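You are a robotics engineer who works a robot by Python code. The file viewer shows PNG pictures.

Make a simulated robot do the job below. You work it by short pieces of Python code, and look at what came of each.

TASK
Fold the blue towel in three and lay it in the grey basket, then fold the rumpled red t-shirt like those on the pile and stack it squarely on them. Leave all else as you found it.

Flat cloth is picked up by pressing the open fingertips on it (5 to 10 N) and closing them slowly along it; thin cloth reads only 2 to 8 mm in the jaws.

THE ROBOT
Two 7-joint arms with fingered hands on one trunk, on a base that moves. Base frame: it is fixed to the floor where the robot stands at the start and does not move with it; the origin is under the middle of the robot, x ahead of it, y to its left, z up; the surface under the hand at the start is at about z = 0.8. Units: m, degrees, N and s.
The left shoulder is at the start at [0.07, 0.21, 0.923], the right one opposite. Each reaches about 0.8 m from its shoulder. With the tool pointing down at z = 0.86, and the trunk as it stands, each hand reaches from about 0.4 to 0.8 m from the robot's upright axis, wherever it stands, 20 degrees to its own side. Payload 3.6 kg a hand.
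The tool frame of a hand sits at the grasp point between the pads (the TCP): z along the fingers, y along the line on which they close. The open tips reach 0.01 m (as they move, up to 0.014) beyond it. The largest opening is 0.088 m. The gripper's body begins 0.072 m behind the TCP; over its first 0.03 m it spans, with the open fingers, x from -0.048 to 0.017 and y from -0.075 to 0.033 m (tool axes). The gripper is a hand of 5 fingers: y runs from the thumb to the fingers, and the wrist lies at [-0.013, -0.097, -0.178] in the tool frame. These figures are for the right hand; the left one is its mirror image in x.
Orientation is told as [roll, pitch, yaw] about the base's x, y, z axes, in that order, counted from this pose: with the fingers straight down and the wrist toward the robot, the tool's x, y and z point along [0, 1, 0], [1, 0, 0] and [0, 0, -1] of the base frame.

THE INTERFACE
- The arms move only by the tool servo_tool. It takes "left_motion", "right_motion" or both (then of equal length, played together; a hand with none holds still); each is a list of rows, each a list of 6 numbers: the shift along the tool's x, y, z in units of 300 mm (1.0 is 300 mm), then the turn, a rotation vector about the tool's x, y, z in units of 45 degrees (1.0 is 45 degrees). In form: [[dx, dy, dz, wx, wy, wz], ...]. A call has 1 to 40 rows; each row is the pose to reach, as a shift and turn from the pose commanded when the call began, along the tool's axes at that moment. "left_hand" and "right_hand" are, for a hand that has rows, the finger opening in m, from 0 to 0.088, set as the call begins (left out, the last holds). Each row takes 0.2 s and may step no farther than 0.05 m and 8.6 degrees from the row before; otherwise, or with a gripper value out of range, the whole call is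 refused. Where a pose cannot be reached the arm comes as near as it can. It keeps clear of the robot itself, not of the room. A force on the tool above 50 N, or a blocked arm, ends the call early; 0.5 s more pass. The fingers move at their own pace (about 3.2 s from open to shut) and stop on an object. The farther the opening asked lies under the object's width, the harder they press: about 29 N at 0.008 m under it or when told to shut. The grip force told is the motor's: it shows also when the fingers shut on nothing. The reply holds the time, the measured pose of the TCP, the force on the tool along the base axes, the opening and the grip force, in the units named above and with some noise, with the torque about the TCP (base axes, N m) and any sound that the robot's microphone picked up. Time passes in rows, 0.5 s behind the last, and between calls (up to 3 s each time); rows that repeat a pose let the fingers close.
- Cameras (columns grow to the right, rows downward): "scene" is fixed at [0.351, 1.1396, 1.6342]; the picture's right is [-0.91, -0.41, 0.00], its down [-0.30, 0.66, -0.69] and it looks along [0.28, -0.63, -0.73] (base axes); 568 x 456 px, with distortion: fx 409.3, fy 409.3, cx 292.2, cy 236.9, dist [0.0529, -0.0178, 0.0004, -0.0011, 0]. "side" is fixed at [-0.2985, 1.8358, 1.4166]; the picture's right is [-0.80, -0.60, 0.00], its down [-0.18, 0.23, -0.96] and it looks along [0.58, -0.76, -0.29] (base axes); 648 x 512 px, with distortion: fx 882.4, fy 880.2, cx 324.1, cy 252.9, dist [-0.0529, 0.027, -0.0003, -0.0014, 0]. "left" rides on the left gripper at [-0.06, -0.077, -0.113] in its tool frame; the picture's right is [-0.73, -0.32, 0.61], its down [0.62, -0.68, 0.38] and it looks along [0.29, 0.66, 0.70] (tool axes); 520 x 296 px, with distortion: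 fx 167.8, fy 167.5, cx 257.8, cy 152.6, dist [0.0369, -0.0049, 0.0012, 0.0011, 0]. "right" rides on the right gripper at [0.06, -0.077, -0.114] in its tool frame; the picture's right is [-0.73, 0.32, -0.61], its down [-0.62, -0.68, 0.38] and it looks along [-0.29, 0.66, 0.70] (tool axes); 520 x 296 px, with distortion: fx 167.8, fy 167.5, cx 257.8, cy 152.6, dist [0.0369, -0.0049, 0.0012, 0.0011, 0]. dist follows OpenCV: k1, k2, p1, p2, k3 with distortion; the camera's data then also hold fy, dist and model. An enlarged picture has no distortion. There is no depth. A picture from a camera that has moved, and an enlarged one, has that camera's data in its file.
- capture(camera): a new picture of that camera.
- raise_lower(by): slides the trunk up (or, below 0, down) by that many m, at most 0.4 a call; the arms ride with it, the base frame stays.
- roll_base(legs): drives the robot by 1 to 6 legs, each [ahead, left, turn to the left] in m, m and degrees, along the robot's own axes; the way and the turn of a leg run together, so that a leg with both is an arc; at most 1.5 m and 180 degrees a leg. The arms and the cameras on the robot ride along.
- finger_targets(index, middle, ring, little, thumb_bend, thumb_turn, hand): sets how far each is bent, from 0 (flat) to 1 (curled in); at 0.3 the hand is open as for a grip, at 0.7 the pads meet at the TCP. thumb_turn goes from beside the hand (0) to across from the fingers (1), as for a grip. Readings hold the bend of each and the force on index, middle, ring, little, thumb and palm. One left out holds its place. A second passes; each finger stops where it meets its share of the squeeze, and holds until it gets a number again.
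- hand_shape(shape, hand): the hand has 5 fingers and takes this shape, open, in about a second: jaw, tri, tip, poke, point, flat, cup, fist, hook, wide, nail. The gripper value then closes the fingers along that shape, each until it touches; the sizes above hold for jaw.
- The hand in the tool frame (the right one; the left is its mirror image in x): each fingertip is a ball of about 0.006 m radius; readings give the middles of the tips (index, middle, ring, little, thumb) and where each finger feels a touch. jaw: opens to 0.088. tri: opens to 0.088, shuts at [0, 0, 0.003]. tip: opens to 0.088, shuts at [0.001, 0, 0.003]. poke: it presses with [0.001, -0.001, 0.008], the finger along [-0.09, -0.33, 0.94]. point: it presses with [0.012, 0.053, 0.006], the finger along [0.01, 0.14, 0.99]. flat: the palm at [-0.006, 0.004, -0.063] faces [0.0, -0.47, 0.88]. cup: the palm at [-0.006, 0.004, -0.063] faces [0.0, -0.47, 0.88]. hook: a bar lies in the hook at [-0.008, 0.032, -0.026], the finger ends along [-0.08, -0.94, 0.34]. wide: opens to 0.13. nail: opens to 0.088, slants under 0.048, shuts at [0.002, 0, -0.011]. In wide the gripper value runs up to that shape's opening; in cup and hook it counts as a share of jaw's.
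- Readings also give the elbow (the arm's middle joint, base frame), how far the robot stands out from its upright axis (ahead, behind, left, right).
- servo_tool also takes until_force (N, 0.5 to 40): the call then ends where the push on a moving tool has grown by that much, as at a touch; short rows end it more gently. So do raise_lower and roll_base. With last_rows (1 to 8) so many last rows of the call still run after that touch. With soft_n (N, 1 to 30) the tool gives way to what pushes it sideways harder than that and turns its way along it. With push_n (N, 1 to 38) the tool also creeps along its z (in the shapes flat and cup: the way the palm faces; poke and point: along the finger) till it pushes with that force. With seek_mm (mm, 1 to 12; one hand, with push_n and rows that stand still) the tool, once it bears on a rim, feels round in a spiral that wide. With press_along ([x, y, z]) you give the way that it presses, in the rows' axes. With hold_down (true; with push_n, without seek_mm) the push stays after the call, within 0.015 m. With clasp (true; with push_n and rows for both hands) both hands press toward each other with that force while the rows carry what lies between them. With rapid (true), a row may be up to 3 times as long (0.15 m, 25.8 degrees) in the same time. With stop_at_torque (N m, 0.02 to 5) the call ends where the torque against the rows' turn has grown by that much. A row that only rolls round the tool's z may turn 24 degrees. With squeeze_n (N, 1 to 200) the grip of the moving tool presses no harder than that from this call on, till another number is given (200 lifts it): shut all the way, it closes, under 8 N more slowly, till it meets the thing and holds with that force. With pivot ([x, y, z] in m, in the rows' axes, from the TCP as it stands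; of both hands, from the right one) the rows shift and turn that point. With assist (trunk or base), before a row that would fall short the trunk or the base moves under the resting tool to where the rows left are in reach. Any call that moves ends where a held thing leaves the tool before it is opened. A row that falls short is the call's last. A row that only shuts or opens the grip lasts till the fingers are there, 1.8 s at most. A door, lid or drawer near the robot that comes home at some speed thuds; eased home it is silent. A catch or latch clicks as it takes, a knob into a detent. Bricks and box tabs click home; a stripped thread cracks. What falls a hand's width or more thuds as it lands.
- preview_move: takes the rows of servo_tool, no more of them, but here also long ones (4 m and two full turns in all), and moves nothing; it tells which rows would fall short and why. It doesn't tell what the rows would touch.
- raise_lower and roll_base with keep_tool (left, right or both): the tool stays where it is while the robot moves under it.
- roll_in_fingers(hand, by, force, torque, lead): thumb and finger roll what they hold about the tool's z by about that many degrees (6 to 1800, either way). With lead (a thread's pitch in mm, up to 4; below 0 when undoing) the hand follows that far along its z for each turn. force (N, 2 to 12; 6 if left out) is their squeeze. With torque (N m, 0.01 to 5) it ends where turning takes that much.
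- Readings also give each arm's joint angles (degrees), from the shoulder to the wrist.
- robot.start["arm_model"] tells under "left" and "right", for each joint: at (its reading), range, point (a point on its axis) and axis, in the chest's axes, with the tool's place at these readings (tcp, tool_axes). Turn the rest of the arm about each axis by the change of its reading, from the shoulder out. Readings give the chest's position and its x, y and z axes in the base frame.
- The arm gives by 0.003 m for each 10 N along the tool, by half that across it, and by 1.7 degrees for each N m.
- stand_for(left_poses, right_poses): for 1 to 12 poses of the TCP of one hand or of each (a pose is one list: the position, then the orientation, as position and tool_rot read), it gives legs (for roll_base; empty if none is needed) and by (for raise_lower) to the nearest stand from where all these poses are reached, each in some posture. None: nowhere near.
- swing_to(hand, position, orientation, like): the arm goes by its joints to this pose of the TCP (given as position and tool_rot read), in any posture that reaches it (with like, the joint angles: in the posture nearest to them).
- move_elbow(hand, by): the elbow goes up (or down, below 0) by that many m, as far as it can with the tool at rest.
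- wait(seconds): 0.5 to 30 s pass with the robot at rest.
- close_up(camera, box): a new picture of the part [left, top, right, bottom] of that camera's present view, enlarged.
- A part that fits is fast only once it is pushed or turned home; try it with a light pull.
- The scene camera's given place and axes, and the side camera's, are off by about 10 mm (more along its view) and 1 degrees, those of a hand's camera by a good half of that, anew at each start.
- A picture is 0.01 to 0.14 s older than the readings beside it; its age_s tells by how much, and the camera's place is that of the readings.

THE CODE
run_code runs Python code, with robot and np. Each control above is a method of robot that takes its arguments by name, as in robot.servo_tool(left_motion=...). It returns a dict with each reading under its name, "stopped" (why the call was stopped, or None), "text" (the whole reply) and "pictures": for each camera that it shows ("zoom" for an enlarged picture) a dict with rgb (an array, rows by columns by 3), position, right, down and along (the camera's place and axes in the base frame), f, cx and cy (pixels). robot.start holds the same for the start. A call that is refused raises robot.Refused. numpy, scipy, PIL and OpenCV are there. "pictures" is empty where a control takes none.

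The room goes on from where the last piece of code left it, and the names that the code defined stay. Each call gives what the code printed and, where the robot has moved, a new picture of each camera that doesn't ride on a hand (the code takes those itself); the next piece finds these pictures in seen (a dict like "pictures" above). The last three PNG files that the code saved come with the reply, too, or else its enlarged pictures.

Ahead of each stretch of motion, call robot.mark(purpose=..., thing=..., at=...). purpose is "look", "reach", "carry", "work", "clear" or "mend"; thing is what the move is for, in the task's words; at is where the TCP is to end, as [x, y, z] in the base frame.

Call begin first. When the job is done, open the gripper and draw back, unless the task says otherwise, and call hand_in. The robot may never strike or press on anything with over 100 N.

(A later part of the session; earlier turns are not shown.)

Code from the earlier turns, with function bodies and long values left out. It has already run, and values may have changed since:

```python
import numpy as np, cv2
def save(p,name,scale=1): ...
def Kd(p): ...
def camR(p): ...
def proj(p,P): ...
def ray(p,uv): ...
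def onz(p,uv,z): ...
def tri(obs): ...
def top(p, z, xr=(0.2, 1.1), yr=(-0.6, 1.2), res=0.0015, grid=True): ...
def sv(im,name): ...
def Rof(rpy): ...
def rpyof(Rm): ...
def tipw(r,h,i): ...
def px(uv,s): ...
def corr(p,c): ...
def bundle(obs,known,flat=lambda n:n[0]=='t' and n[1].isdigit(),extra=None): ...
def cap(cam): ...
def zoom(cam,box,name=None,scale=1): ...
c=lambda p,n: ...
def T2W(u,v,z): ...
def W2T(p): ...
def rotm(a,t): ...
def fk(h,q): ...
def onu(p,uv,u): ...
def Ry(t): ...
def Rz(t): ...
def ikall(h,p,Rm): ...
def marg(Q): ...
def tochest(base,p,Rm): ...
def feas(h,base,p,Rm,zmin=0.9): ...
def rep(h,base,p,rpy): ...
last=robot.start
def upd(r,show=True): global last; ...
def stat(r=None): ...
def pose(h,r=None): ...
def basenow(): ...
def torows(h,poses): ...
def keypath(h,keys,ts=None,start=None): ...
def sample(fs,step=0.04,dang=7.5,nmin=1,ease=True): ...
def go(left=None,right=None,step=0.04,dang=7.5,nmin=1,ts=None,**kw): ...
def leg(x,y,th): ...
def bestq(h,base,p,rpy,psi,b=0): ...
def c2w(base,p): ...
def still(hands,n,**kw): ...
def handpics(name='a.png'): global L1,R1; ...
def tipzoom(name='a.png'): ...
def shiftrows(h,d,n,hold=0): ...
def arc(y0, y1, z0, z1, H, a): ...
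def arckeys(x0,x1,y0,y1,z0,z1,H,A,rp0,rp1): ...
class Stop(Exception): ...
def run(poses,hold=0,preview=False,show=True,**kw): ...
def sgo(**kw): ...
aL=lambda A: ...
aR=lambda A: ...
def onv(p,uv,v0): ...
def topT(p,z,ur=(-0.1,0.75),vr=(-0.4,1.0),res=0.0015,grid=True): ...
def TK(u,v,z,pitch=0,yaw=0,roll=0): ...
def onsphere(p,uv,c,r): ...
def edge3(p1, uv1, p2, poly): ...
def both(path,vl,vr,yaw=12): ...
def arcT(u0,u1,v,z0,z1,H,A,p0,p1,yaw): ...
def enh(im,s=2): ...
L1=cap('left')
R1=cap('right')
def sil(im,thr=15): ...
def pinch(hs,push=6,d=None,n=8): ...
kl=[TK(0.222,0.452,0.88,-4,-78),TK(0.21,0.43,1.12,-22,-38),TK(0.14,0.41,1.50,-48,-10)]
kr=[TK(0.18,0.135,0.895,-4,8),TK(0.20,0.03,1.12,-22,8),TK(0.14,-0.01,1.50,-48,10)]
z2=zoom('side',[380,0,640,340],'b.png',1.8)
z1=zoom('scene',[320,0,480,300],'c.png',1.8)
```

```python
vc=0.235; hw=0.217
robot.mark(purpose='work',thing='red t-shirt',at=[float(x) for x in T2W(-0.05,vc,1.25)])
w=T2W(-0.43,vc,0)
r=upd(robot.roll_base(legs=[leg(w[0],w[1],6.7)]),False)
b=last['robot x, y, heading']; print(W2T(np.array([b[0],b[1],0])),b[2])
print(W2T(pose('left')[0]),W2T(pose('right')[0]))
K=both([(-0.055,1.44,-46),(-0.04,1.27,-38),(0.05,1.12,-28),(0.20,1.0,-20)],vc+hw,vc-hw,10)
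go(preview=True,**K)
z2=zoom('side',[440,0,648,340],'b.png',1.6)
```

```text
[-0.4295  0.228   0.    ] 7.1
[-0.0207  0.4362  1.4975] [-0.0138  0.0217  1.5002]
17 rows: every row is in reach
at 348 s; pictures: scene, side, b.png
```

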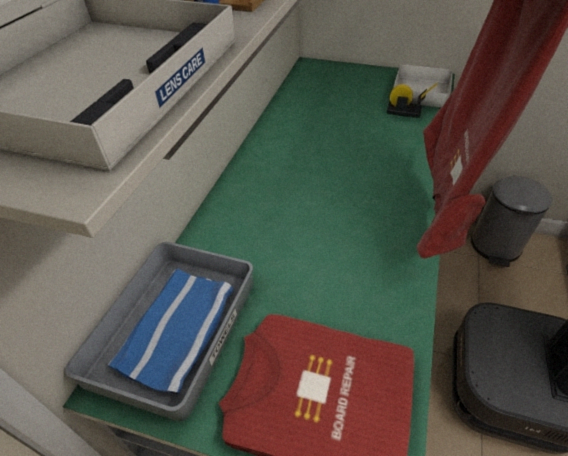

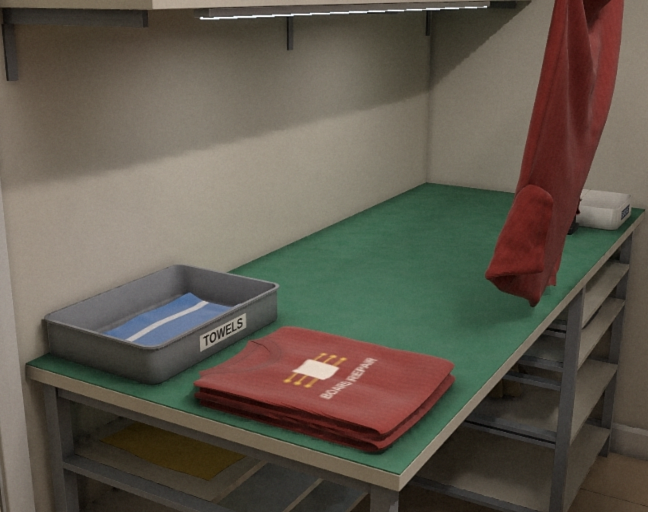

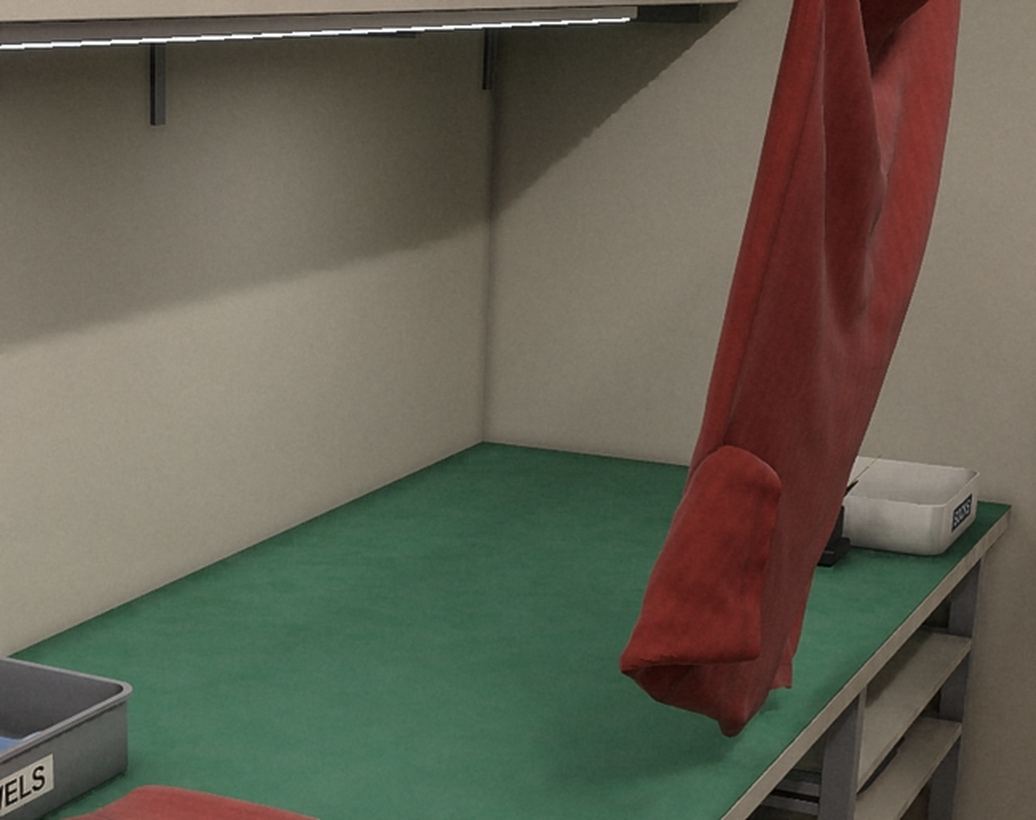

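```python
z2=zoom('side',[440,0,648,340],'b.png',1.6)
z1=zoom('scene',[400,0,568,300],'c.png',1.6)
stat()
```

```text
t=347.7 stopped: None base [-0.1192, 0.1763, 7.1] chest z 1.1141
  l [0.2626 0.4308 1.4975] [0.5, -47.6, -3.0] F [-1.0, -0.6, 0.7] op 0.0 g 28.6 [0.0, 0.0, 0.1, 0.0, 0.0, 0.0] q [154, 49, -79, 92, 83, -79, 40] el [-0.011, 0.618, 1.317]
  r [0.3178 0.0199 1.5002] [-0.2, -47.7, 17.5] F [0.2, 0.0, -0.8] op 0.0 g 29.4 [0.1, 0.0, 0.0, 0.0, 0.1, 0.1] q [156, 50, -83, 90, 86, -76, 38] el [0.085, -0.223, 1.317]
at 352 s; pictures: b.png, c.png
```

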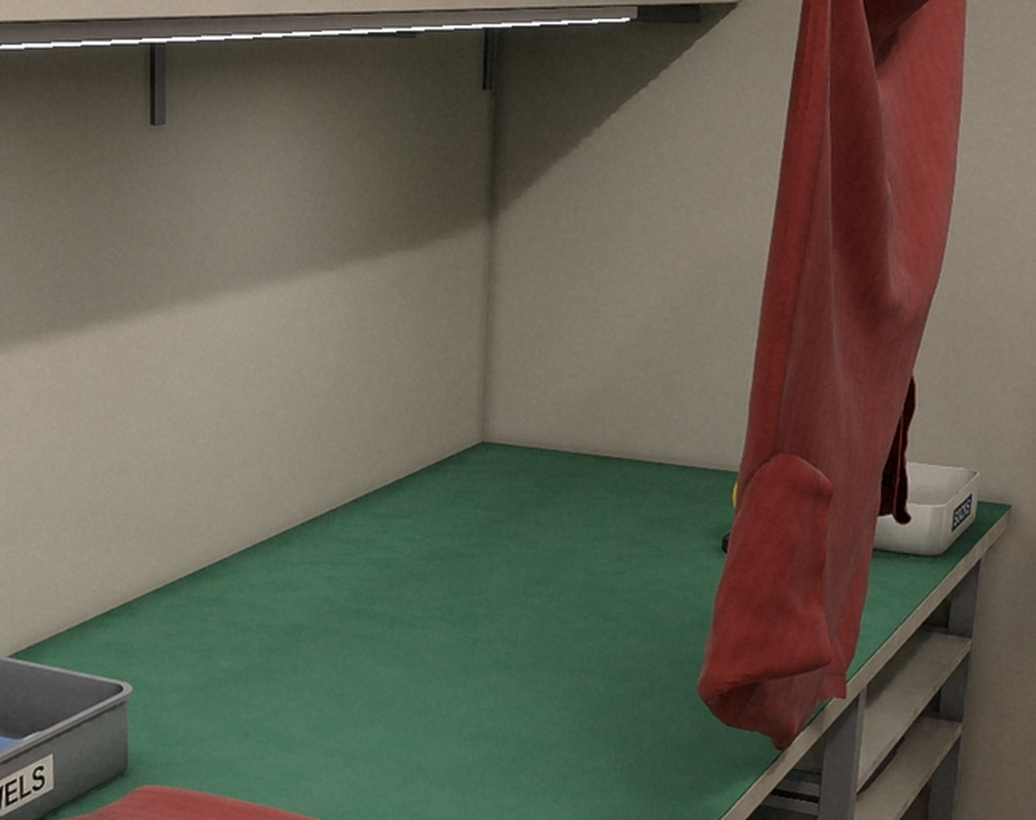

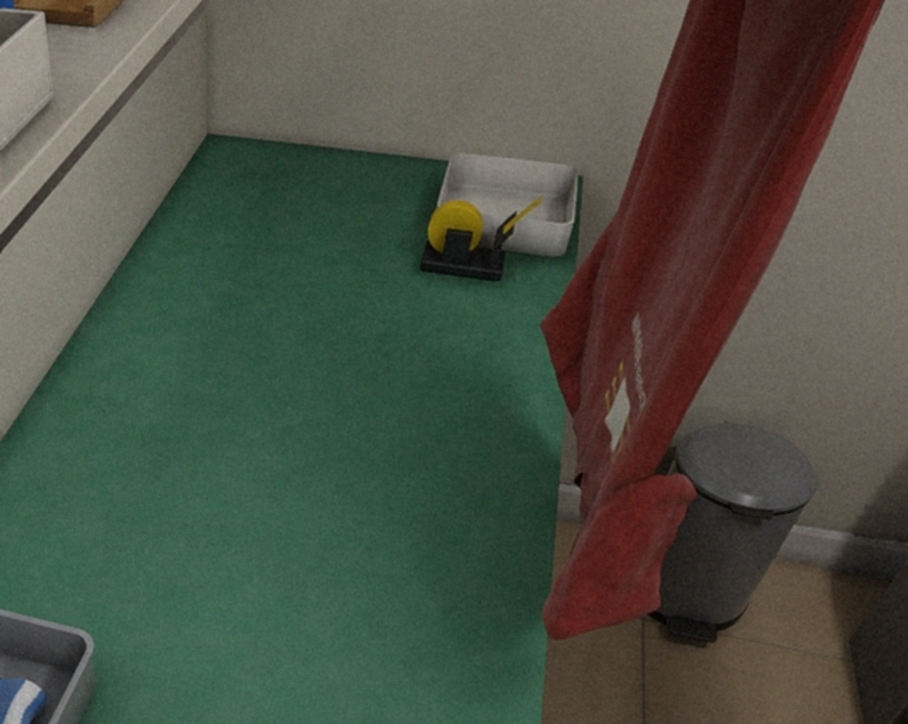

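```python
K=both([(-0.06,1.45,-46),(-0.055,1.28,-38),(0.03,1.12,-28),(0.20,0.99,-20)],vc+hw,vc-hw,10)
robot.mark(purpose='work',thing='red t-shirt',at=[float(x) for x in T2W(0.2,vc,0.99)])
r=sgo(step=0.035,**K)
z2=zoom('side',[380,150,648,420],'b.png',1.6)
z1=zoom('scene',[320,80,520,330],'c.png',1.6)
handpics('a.png')
```

```text
20 rows: every row is in reach
t=357.2 stopped: None base [-0.1192, 0.1763, 7.1] chest z 1.1133
  l [0.4786 0.4722 0.9904] [0.1, -20.0, -3.5] F [-1.0, -0.2, 0.7] op 0.0 g 29.0 [0.0, 0.1, 0.0, 0.0, 0.0, 0.0] q [107, 55, -110, 104, 50, -41, 62] el [0.083, 0.654, 1.163]
  r [0.5293 0.0416 0.9902] [0.0, -20.0, 16.7] F [-0.8, 0.5, -1.0] op 0.0 g 29.5 [0.0, 0.0, 0.0, 0.1, 0.1, 0.0] q [110, 55, -114, 104, 49, -41, 64] el [0.191, -0.23, 1.17]
  >> left joints allow a turn about the tool's z of: [20.0, -120.0] | right joints allow a turn about the tool's z of: [120.0, -20.0]
at 359 s; pictures: scene, side, b.png, c.png, a.png
```

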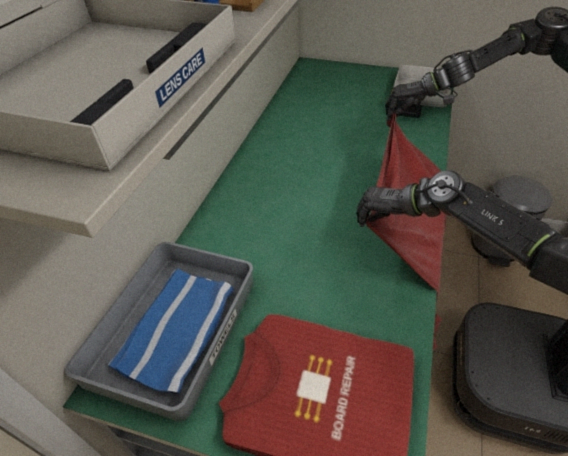

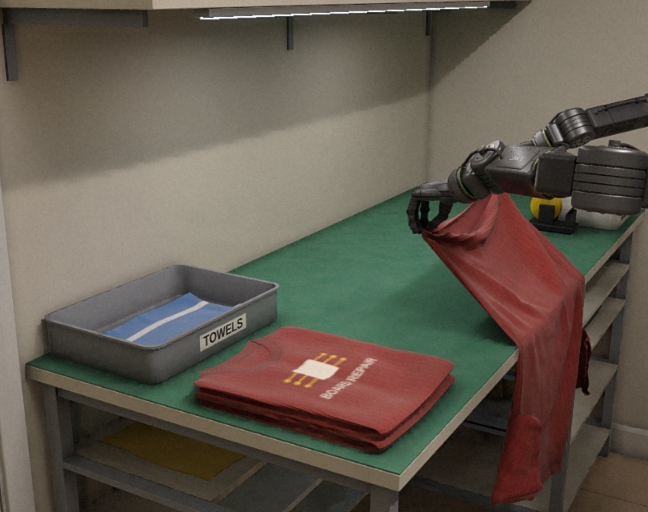

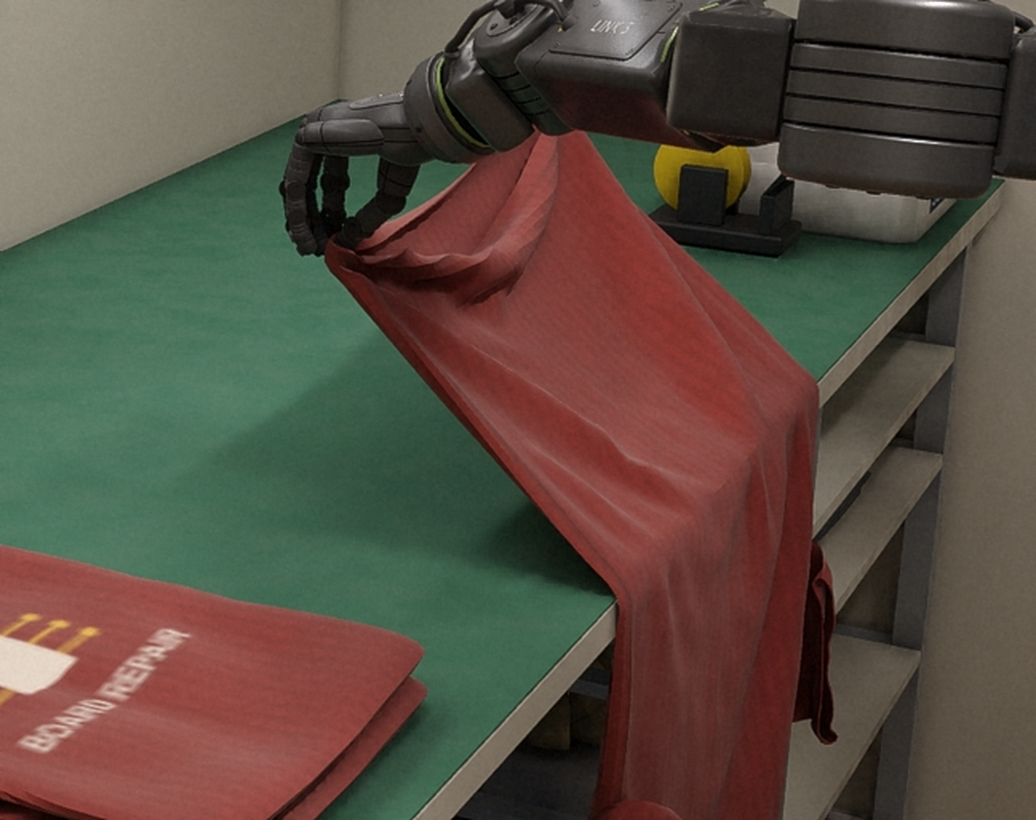

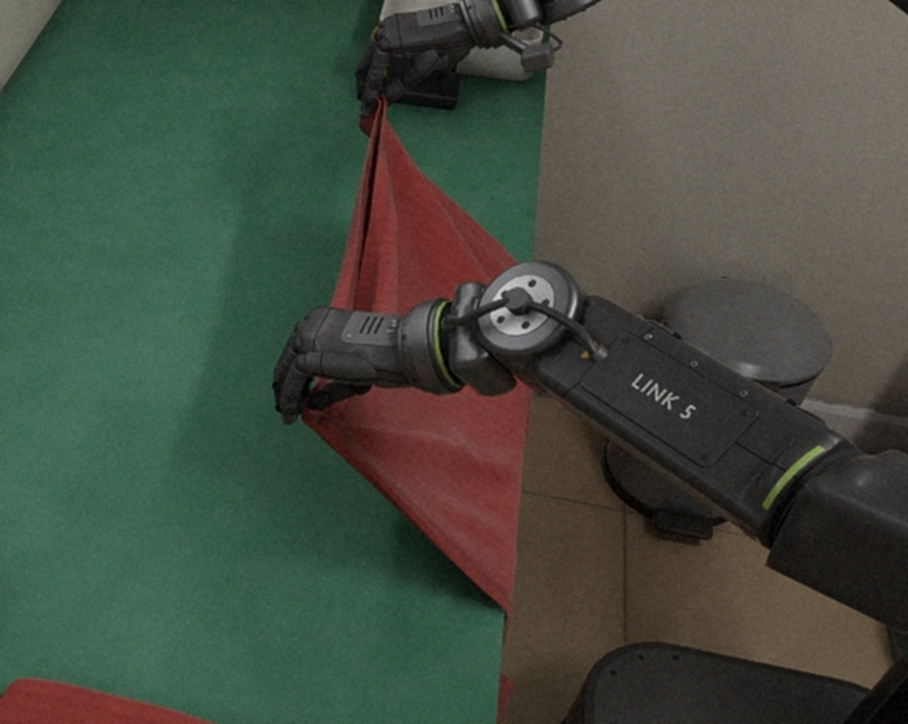

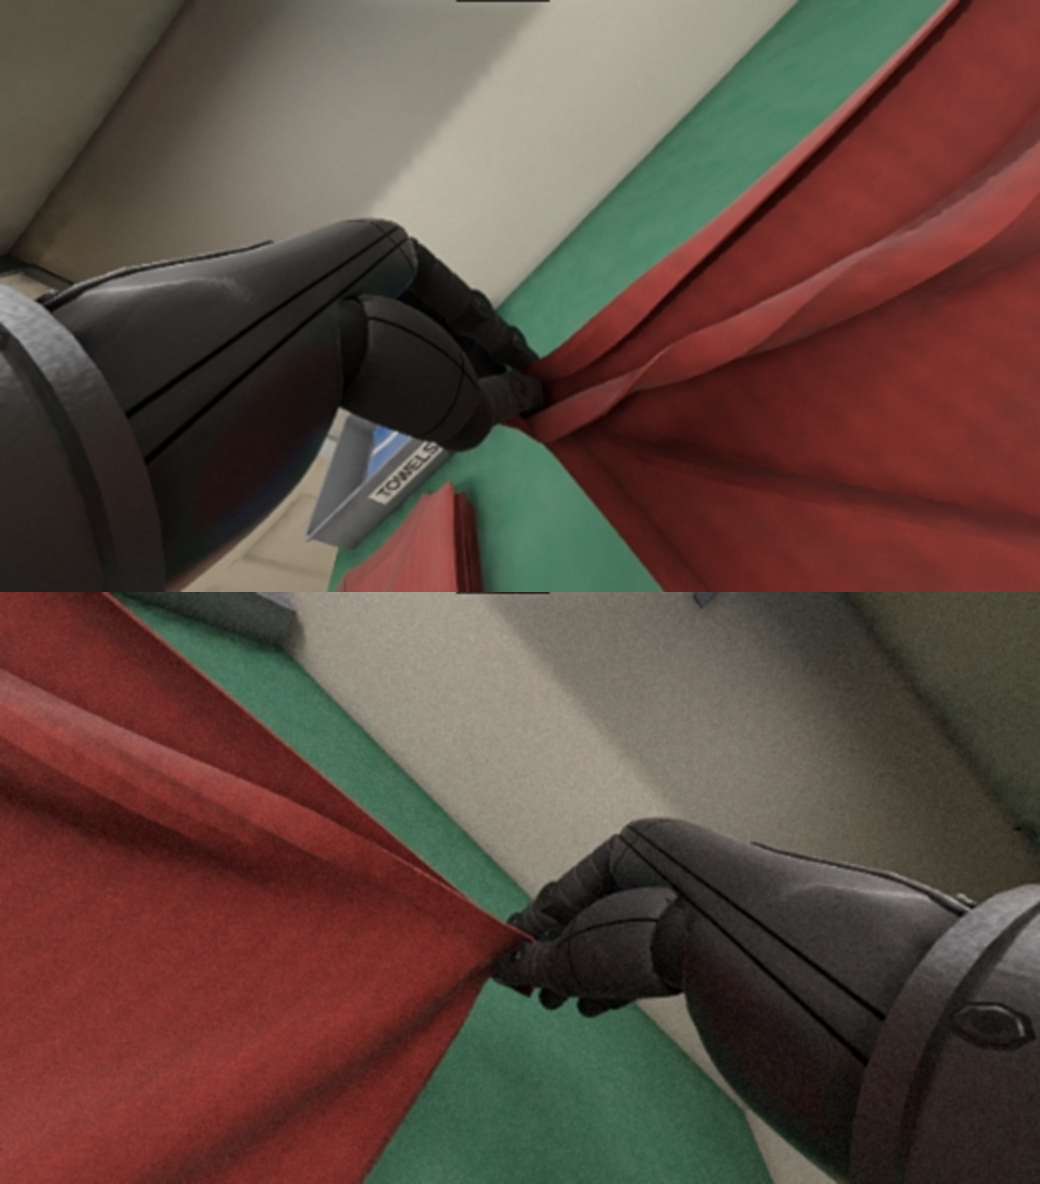

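```python
robot.mark(purpose='work',thing='red t-shirt',at=[float(x) for x in T2W(0.64,vc,0.83)])
w=T2W(-0.135,vc,0)
r=upd(robot.roll_base(legs=[leg(w[0],w[1],6.7)]),False)
b=last['robot x, y, heading']; print(W2T(np.array([b[0],b[1],0])),b[2],r['stopped'])
print(W2T(pose('left')[0]),W2T(pose('right')[0]))
z2=zoom('side',[300,150,648,420],'b.png',1.6)
z1=zoom('scene',[240,80,480,330],'c.png',1.6)
K=both([(0.56,0.92,-22),(0.61,0.86,-24),(0.64,0.828,-25)],vc+hw+0.003,vc-hw-0.003,10)
go(preview=True,**K)
```

```text
[-0.1378  0.2356  0.    ] 6.4 None
[0.4977 0.449  0.9899] [0.4914 0.0155 0.9896]
7 rows: every row is in reach
at 363 s; pictures: scene, side, b.png, c.png
```

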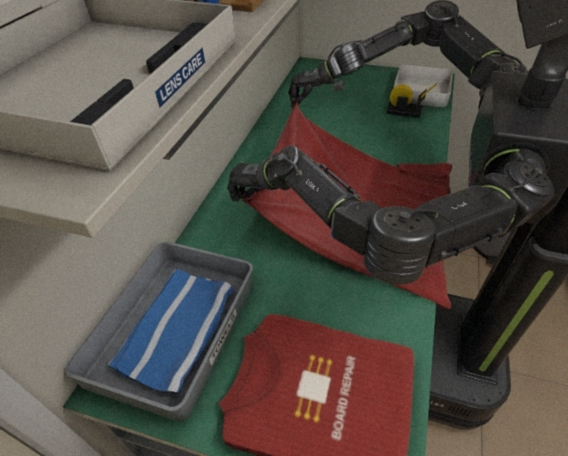

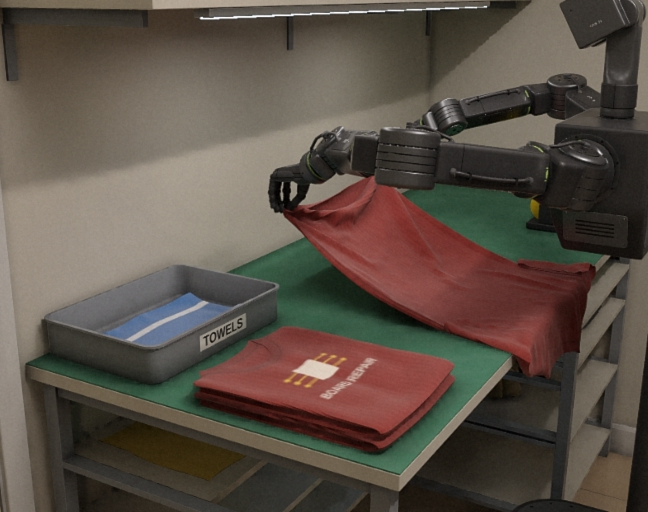

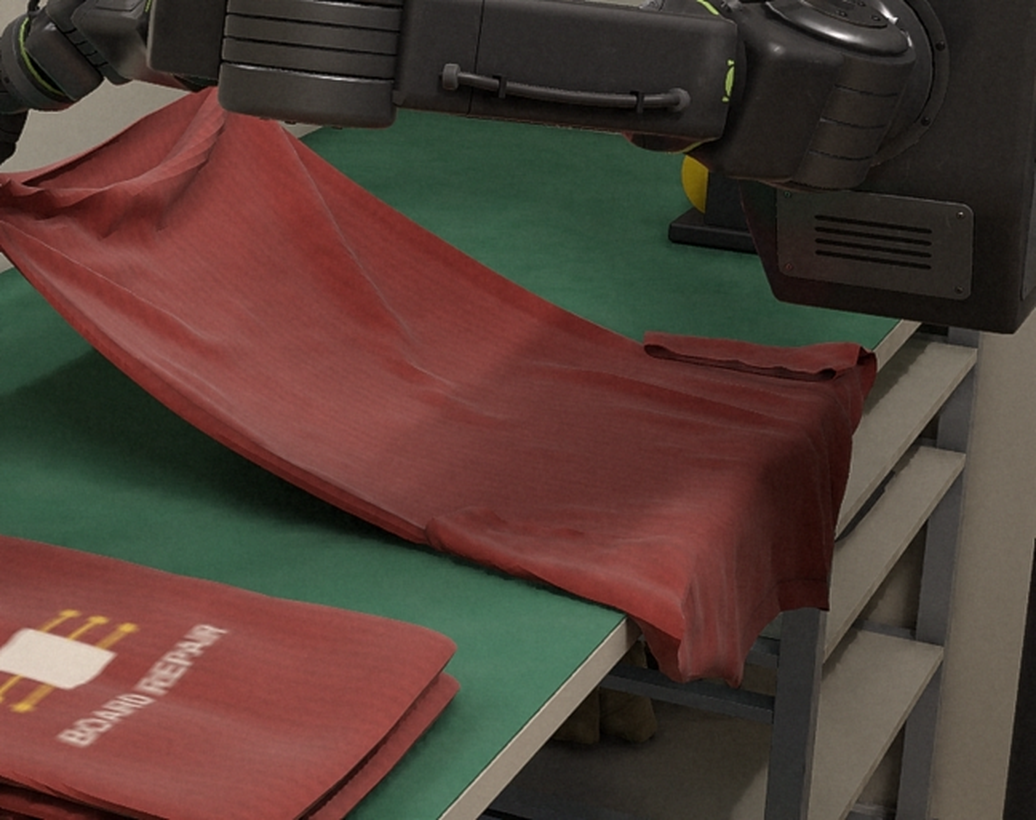

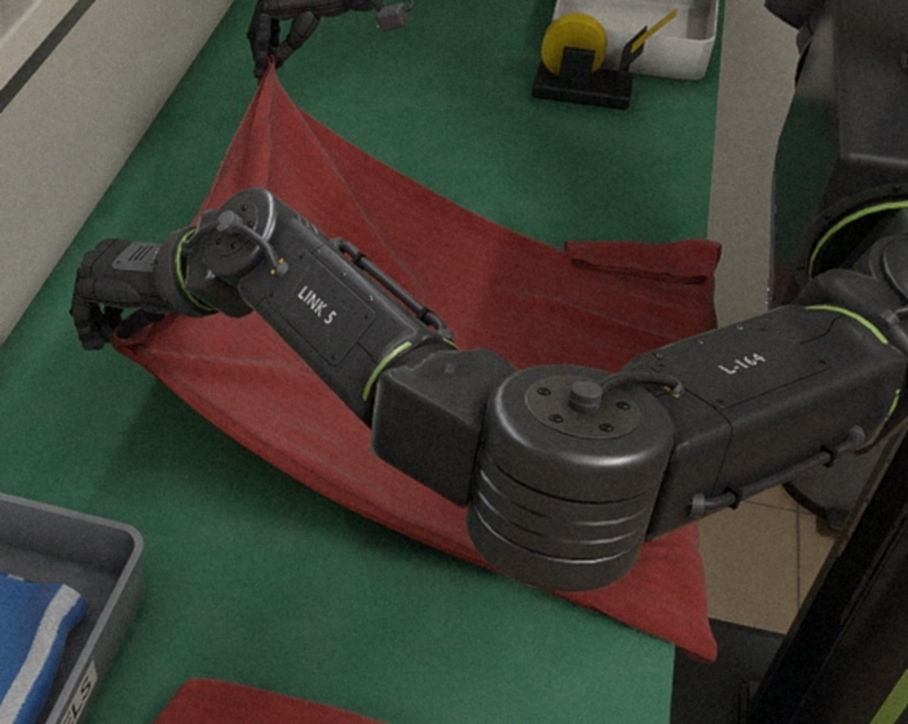

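```python
K=both([(0.56,0.925,-22),(0.615,0.865,-23),(0.650,0.826,-24)],vc+hw+0.003,vc-hw-0.003,10)
r=sgo(step=0.022,**K)
z2=zoom('side',[240,170,620,400],'b.png',1.8)
z1=zoom('scene',[200,90,470,330],'c.png',1.8)
handpics('a.png')
```

```text
12 rows: every row is in reach
t=366.0 stopped: None base [0.1697, 0.2179, 6.4] chest z 1.1143
  l [0.9287 0.5284 0.8265] [0.0, -23.9, -3.1] F [-1.8, 0.0, 1.1] op 0.0 g 28.6 [0.1, 0.0, 0.0, 0.0, 0.0, 0.0] q [85, 20, -128, 38, 66, -3, 56] el [0.498, 0.552, 1.072]
  r [0.9802 0.0907 0.8263] [0.0, -24.1, 16.7] F [-1.0, 0.8, -0.2] op 0.0 g 28.8 [0.0, 0.0, 0.1, 0.0, 0.0, 0.1] q [87, 16, -142, 35, 71, 2, 64] el [0.566, -0.014, 1.078]
  >> left joints allow a turn about the tool's z of: [0.0, 0.0] | right joints allow a turn about the tool's z of: [0.0, 0.0]
at 366 s; pictures: scene, side, b.png, c.png, a.png
```

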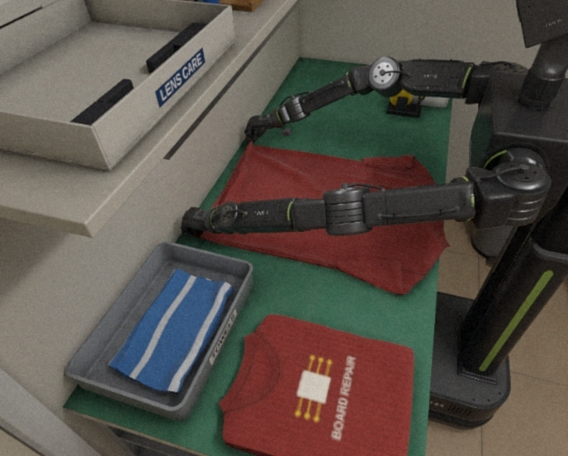

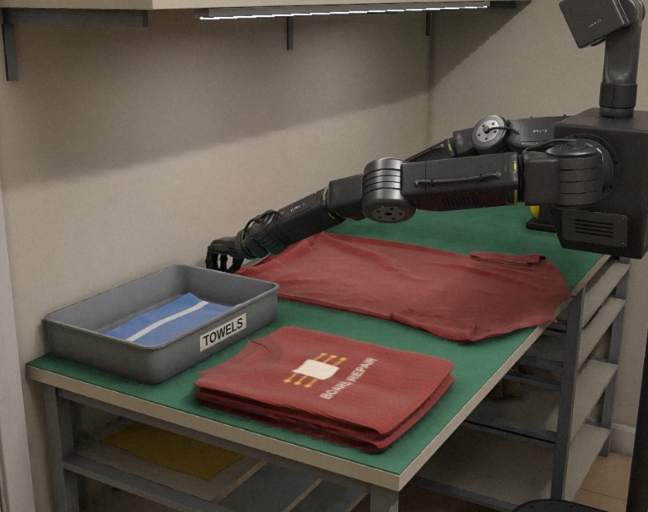

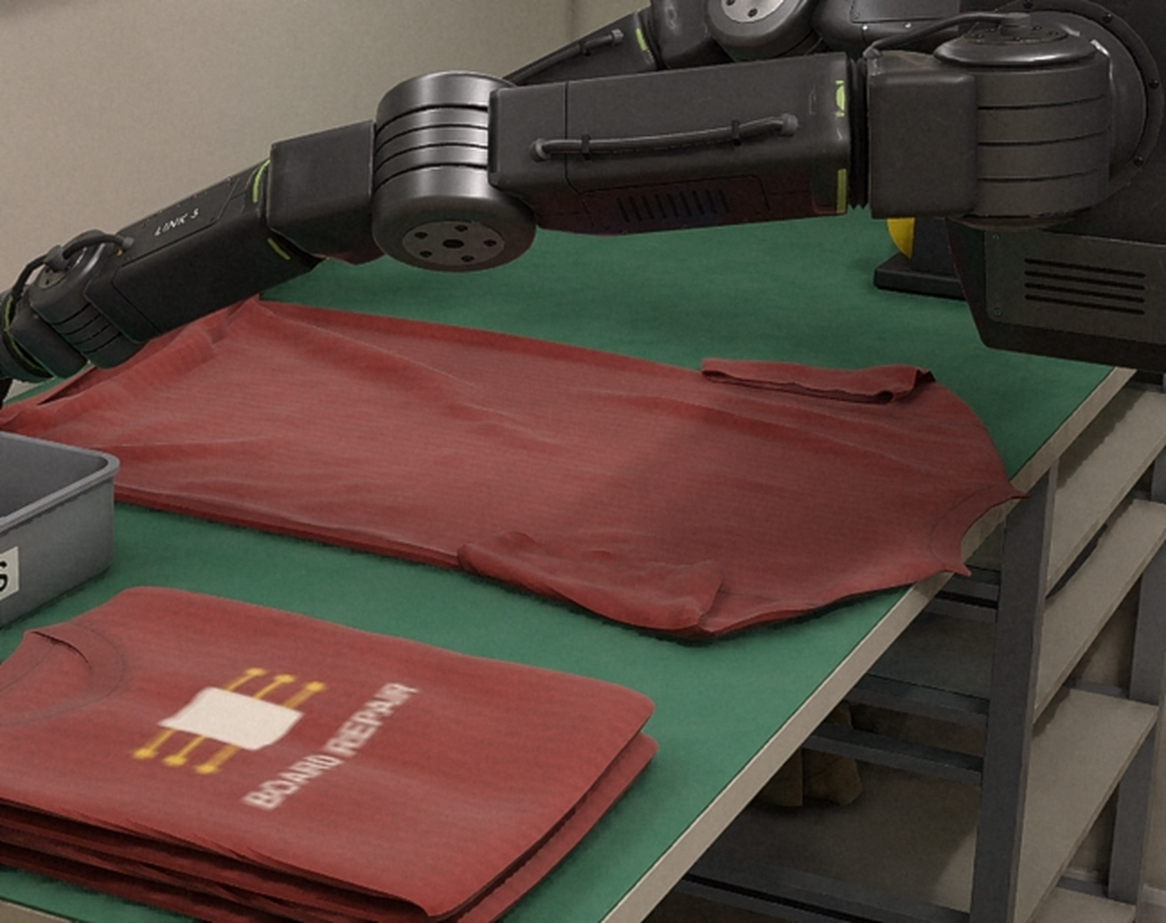

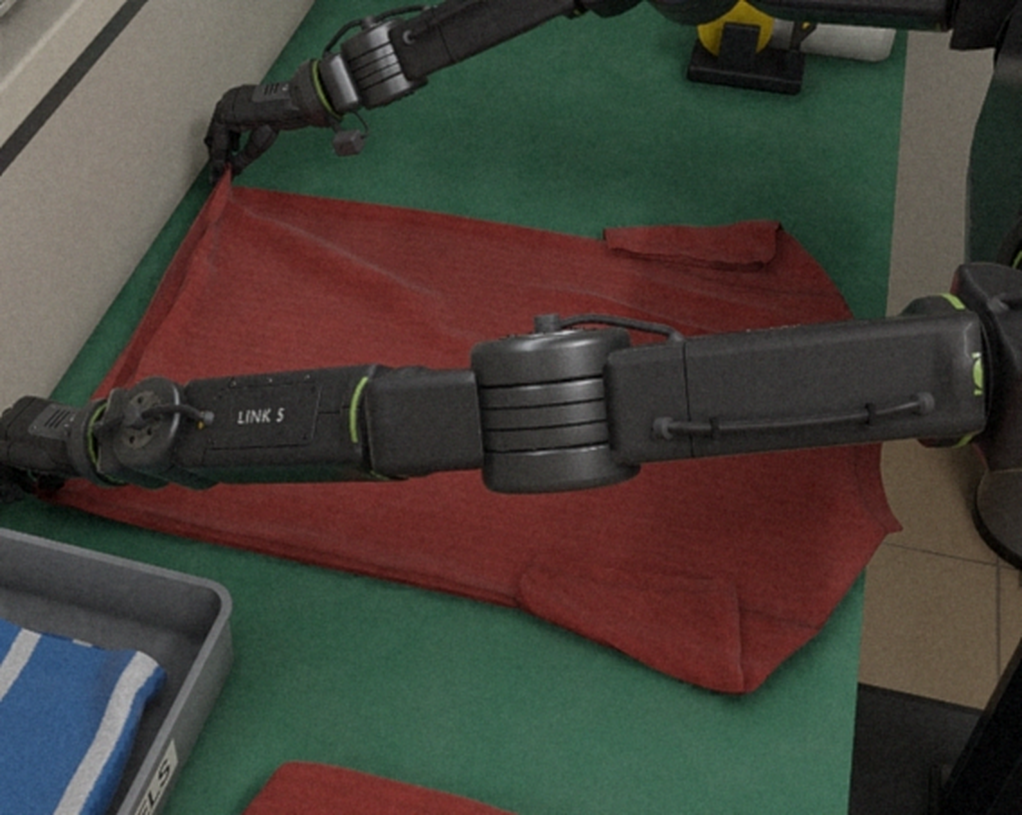

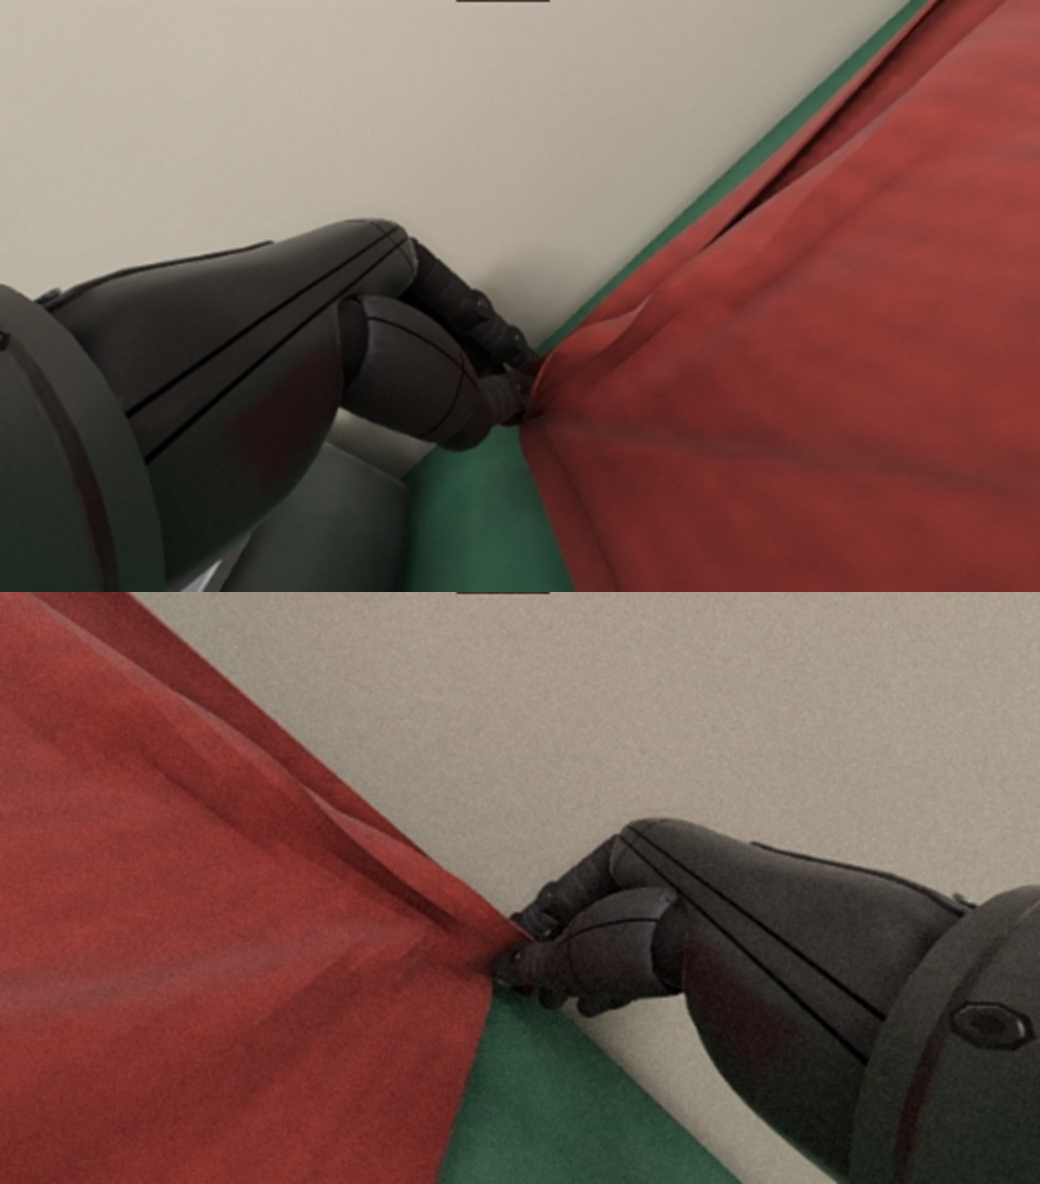

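```python
robot.mark(purpose='clear',thing='red t-shirt',at=[float(x) for x in T2W(0.58,vc,0.93)])
r=run({h:shiftrows(h,[0,0,0.003],5,0) for h in('left','right')},left_hand=0.026,right_hand=0.026,show=False)
K=dict(left=[TK(0.648,vc+hw+0.006,0.86,-25,-10),TK(0.60,vc+hw+0.03,0.93,-25,-14),TK(0.50,vc+hw+0.06,0.97,-18,-22)],right=[TK(0.648,vc-hw-0.006,0.86,-25,10),TK(0.60,vc-hw-0.02,0.93,-25,14),TK(0.52,vc-hw,0.97,-18,22)])
r=sgo(step=0.03,**K)
z2=zoom('side',[200,170,620,400],'b.png',1.8)
z1=zoom('scene',[170,90,470,330]); sv(topT(z1,0.806,(-0.08,0.72),(-0.15,0.62),0.0008),'c.png')
handpics('a.png')
```

```text
9 rows: every row is in reach
t=370.7 stopped: None base [0.1697, 0.2179, 6.4] chest z 1.1133
  l [0.7683 0.5665 0.9698] [0.0, -18.4, -15.4] F [-0.8, -0.3, 1.2] op 0.0279 g 0.1 [0.0, 0.0, 0.0, 0.0, 0.1, 0.0] q [114, 60, -123, 95, 83, -23, 22] el [0.353, 0.707, 1.169]
  r [0.8453 0.0789 0.9707] [0.0, -18.1, 28.7] F [0.4, 0.2, 0.0] op 0.0264 g 0.0 [0.0, 0.0, 0.1, 0.1, 0.1, 0.1] q [112, 50, -122, 92, 74, -24, 36] el [0.492, -0.175, 1.179]
  >> left joints allow a turn about the tool's z of: [0.0, 0.0] | right joints allow a turn about the tool's z of: [130.0, 0.0]
at 371 s; pictures: scene, side, b.png, c.png, a.png
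```

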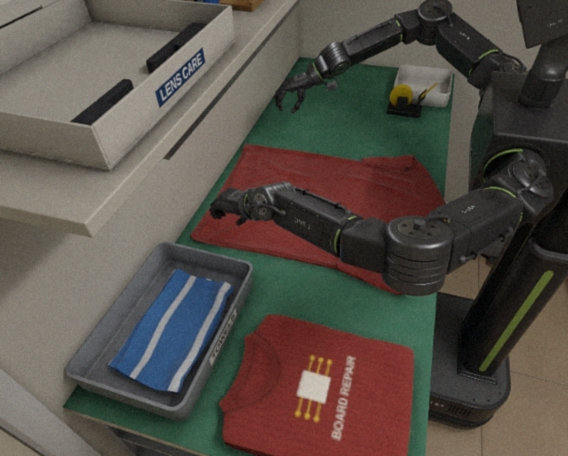

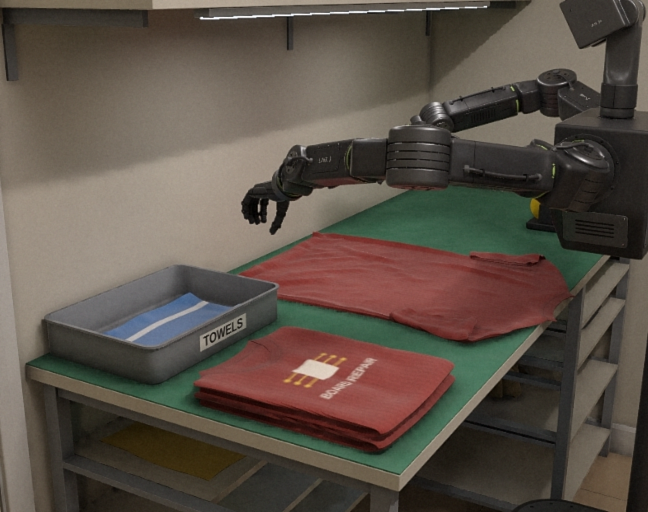

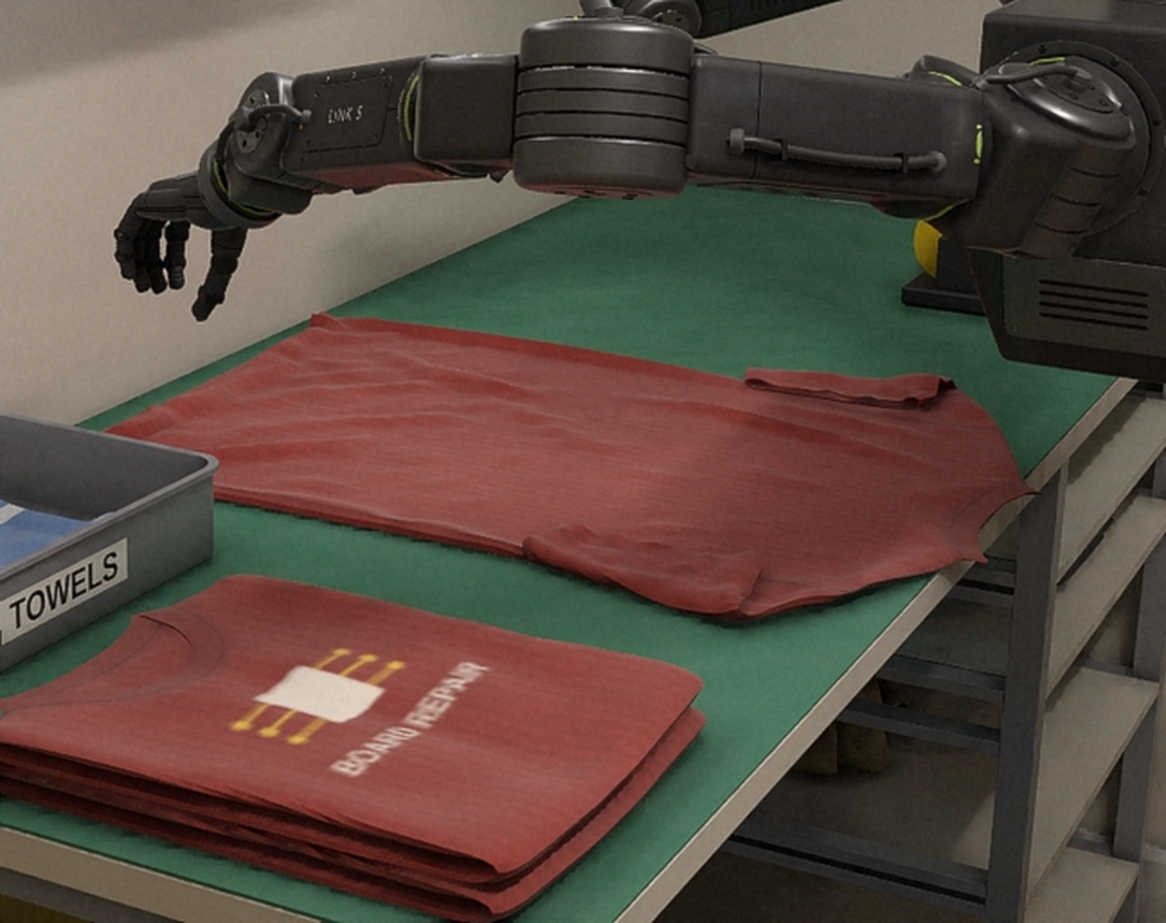

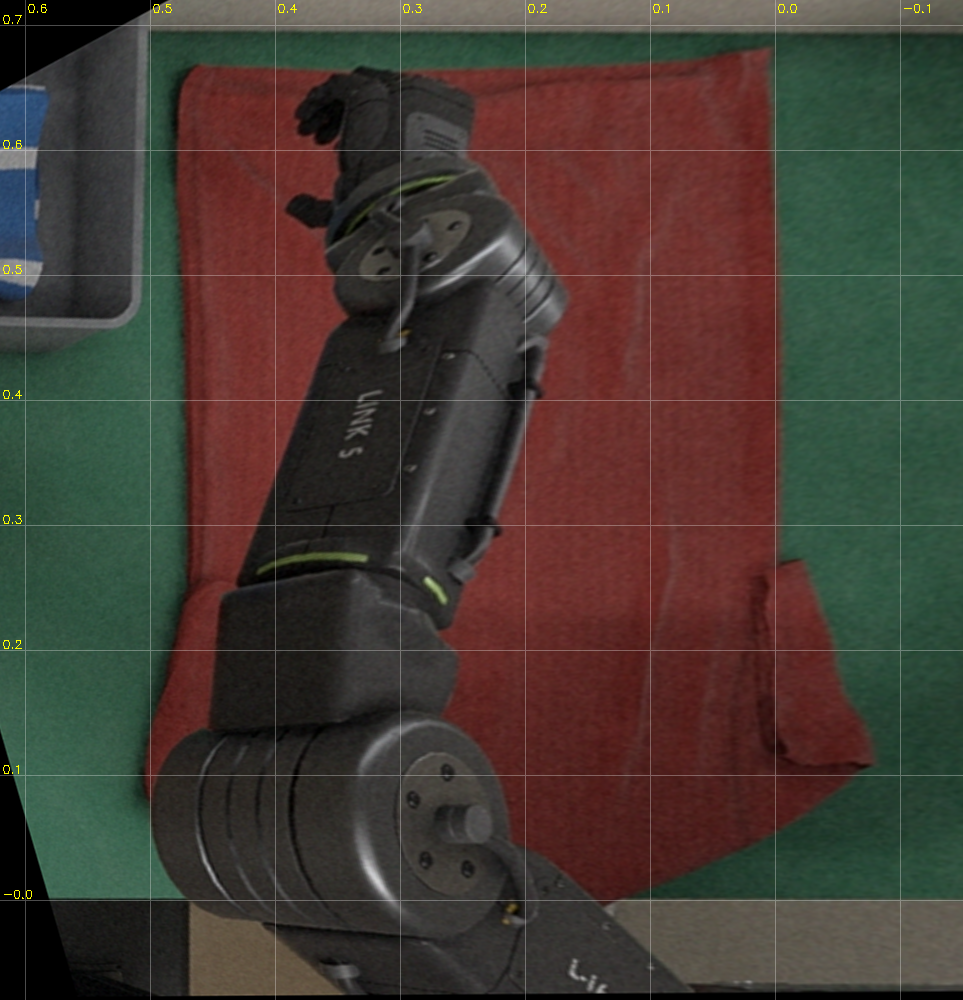

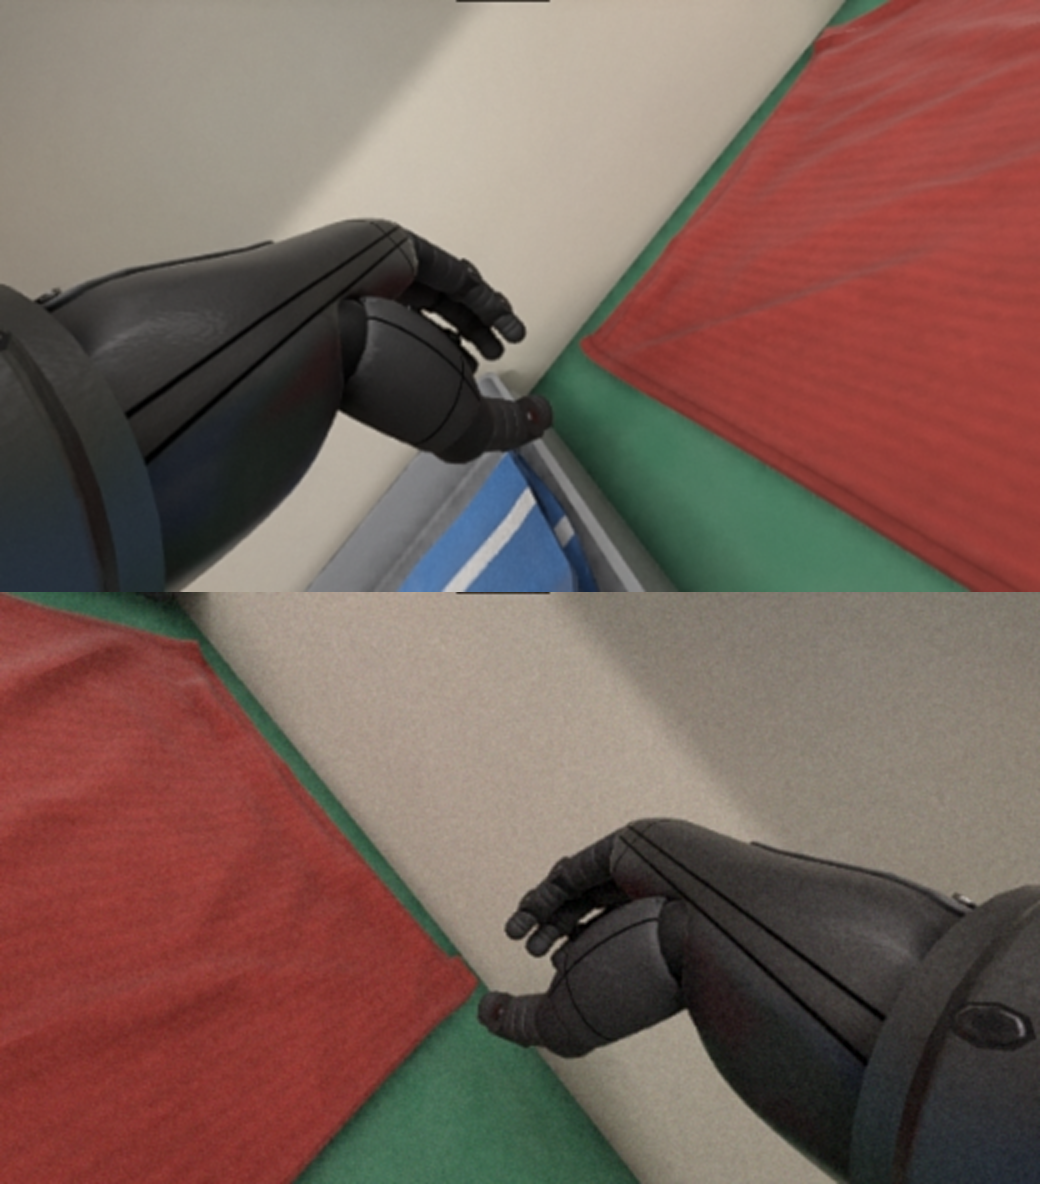

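```python
zp=zoom('scene',[205,300,430,456]); 
sv(topT(zp,0.833,(0.0,0.45),(0.6,0.98),0.0005),'a.png')
zs=zoom('side',[370,240,590,350]); sv(topT(zs,0.812,(-0.06,0.36),(-0.12,0.58),0.0007),'b.png')
zs2=zoom('side',[455,235,565,285],'c.png',1.8)
```

```text
at 371 s; pictures: a.png, b.png, c.png
```

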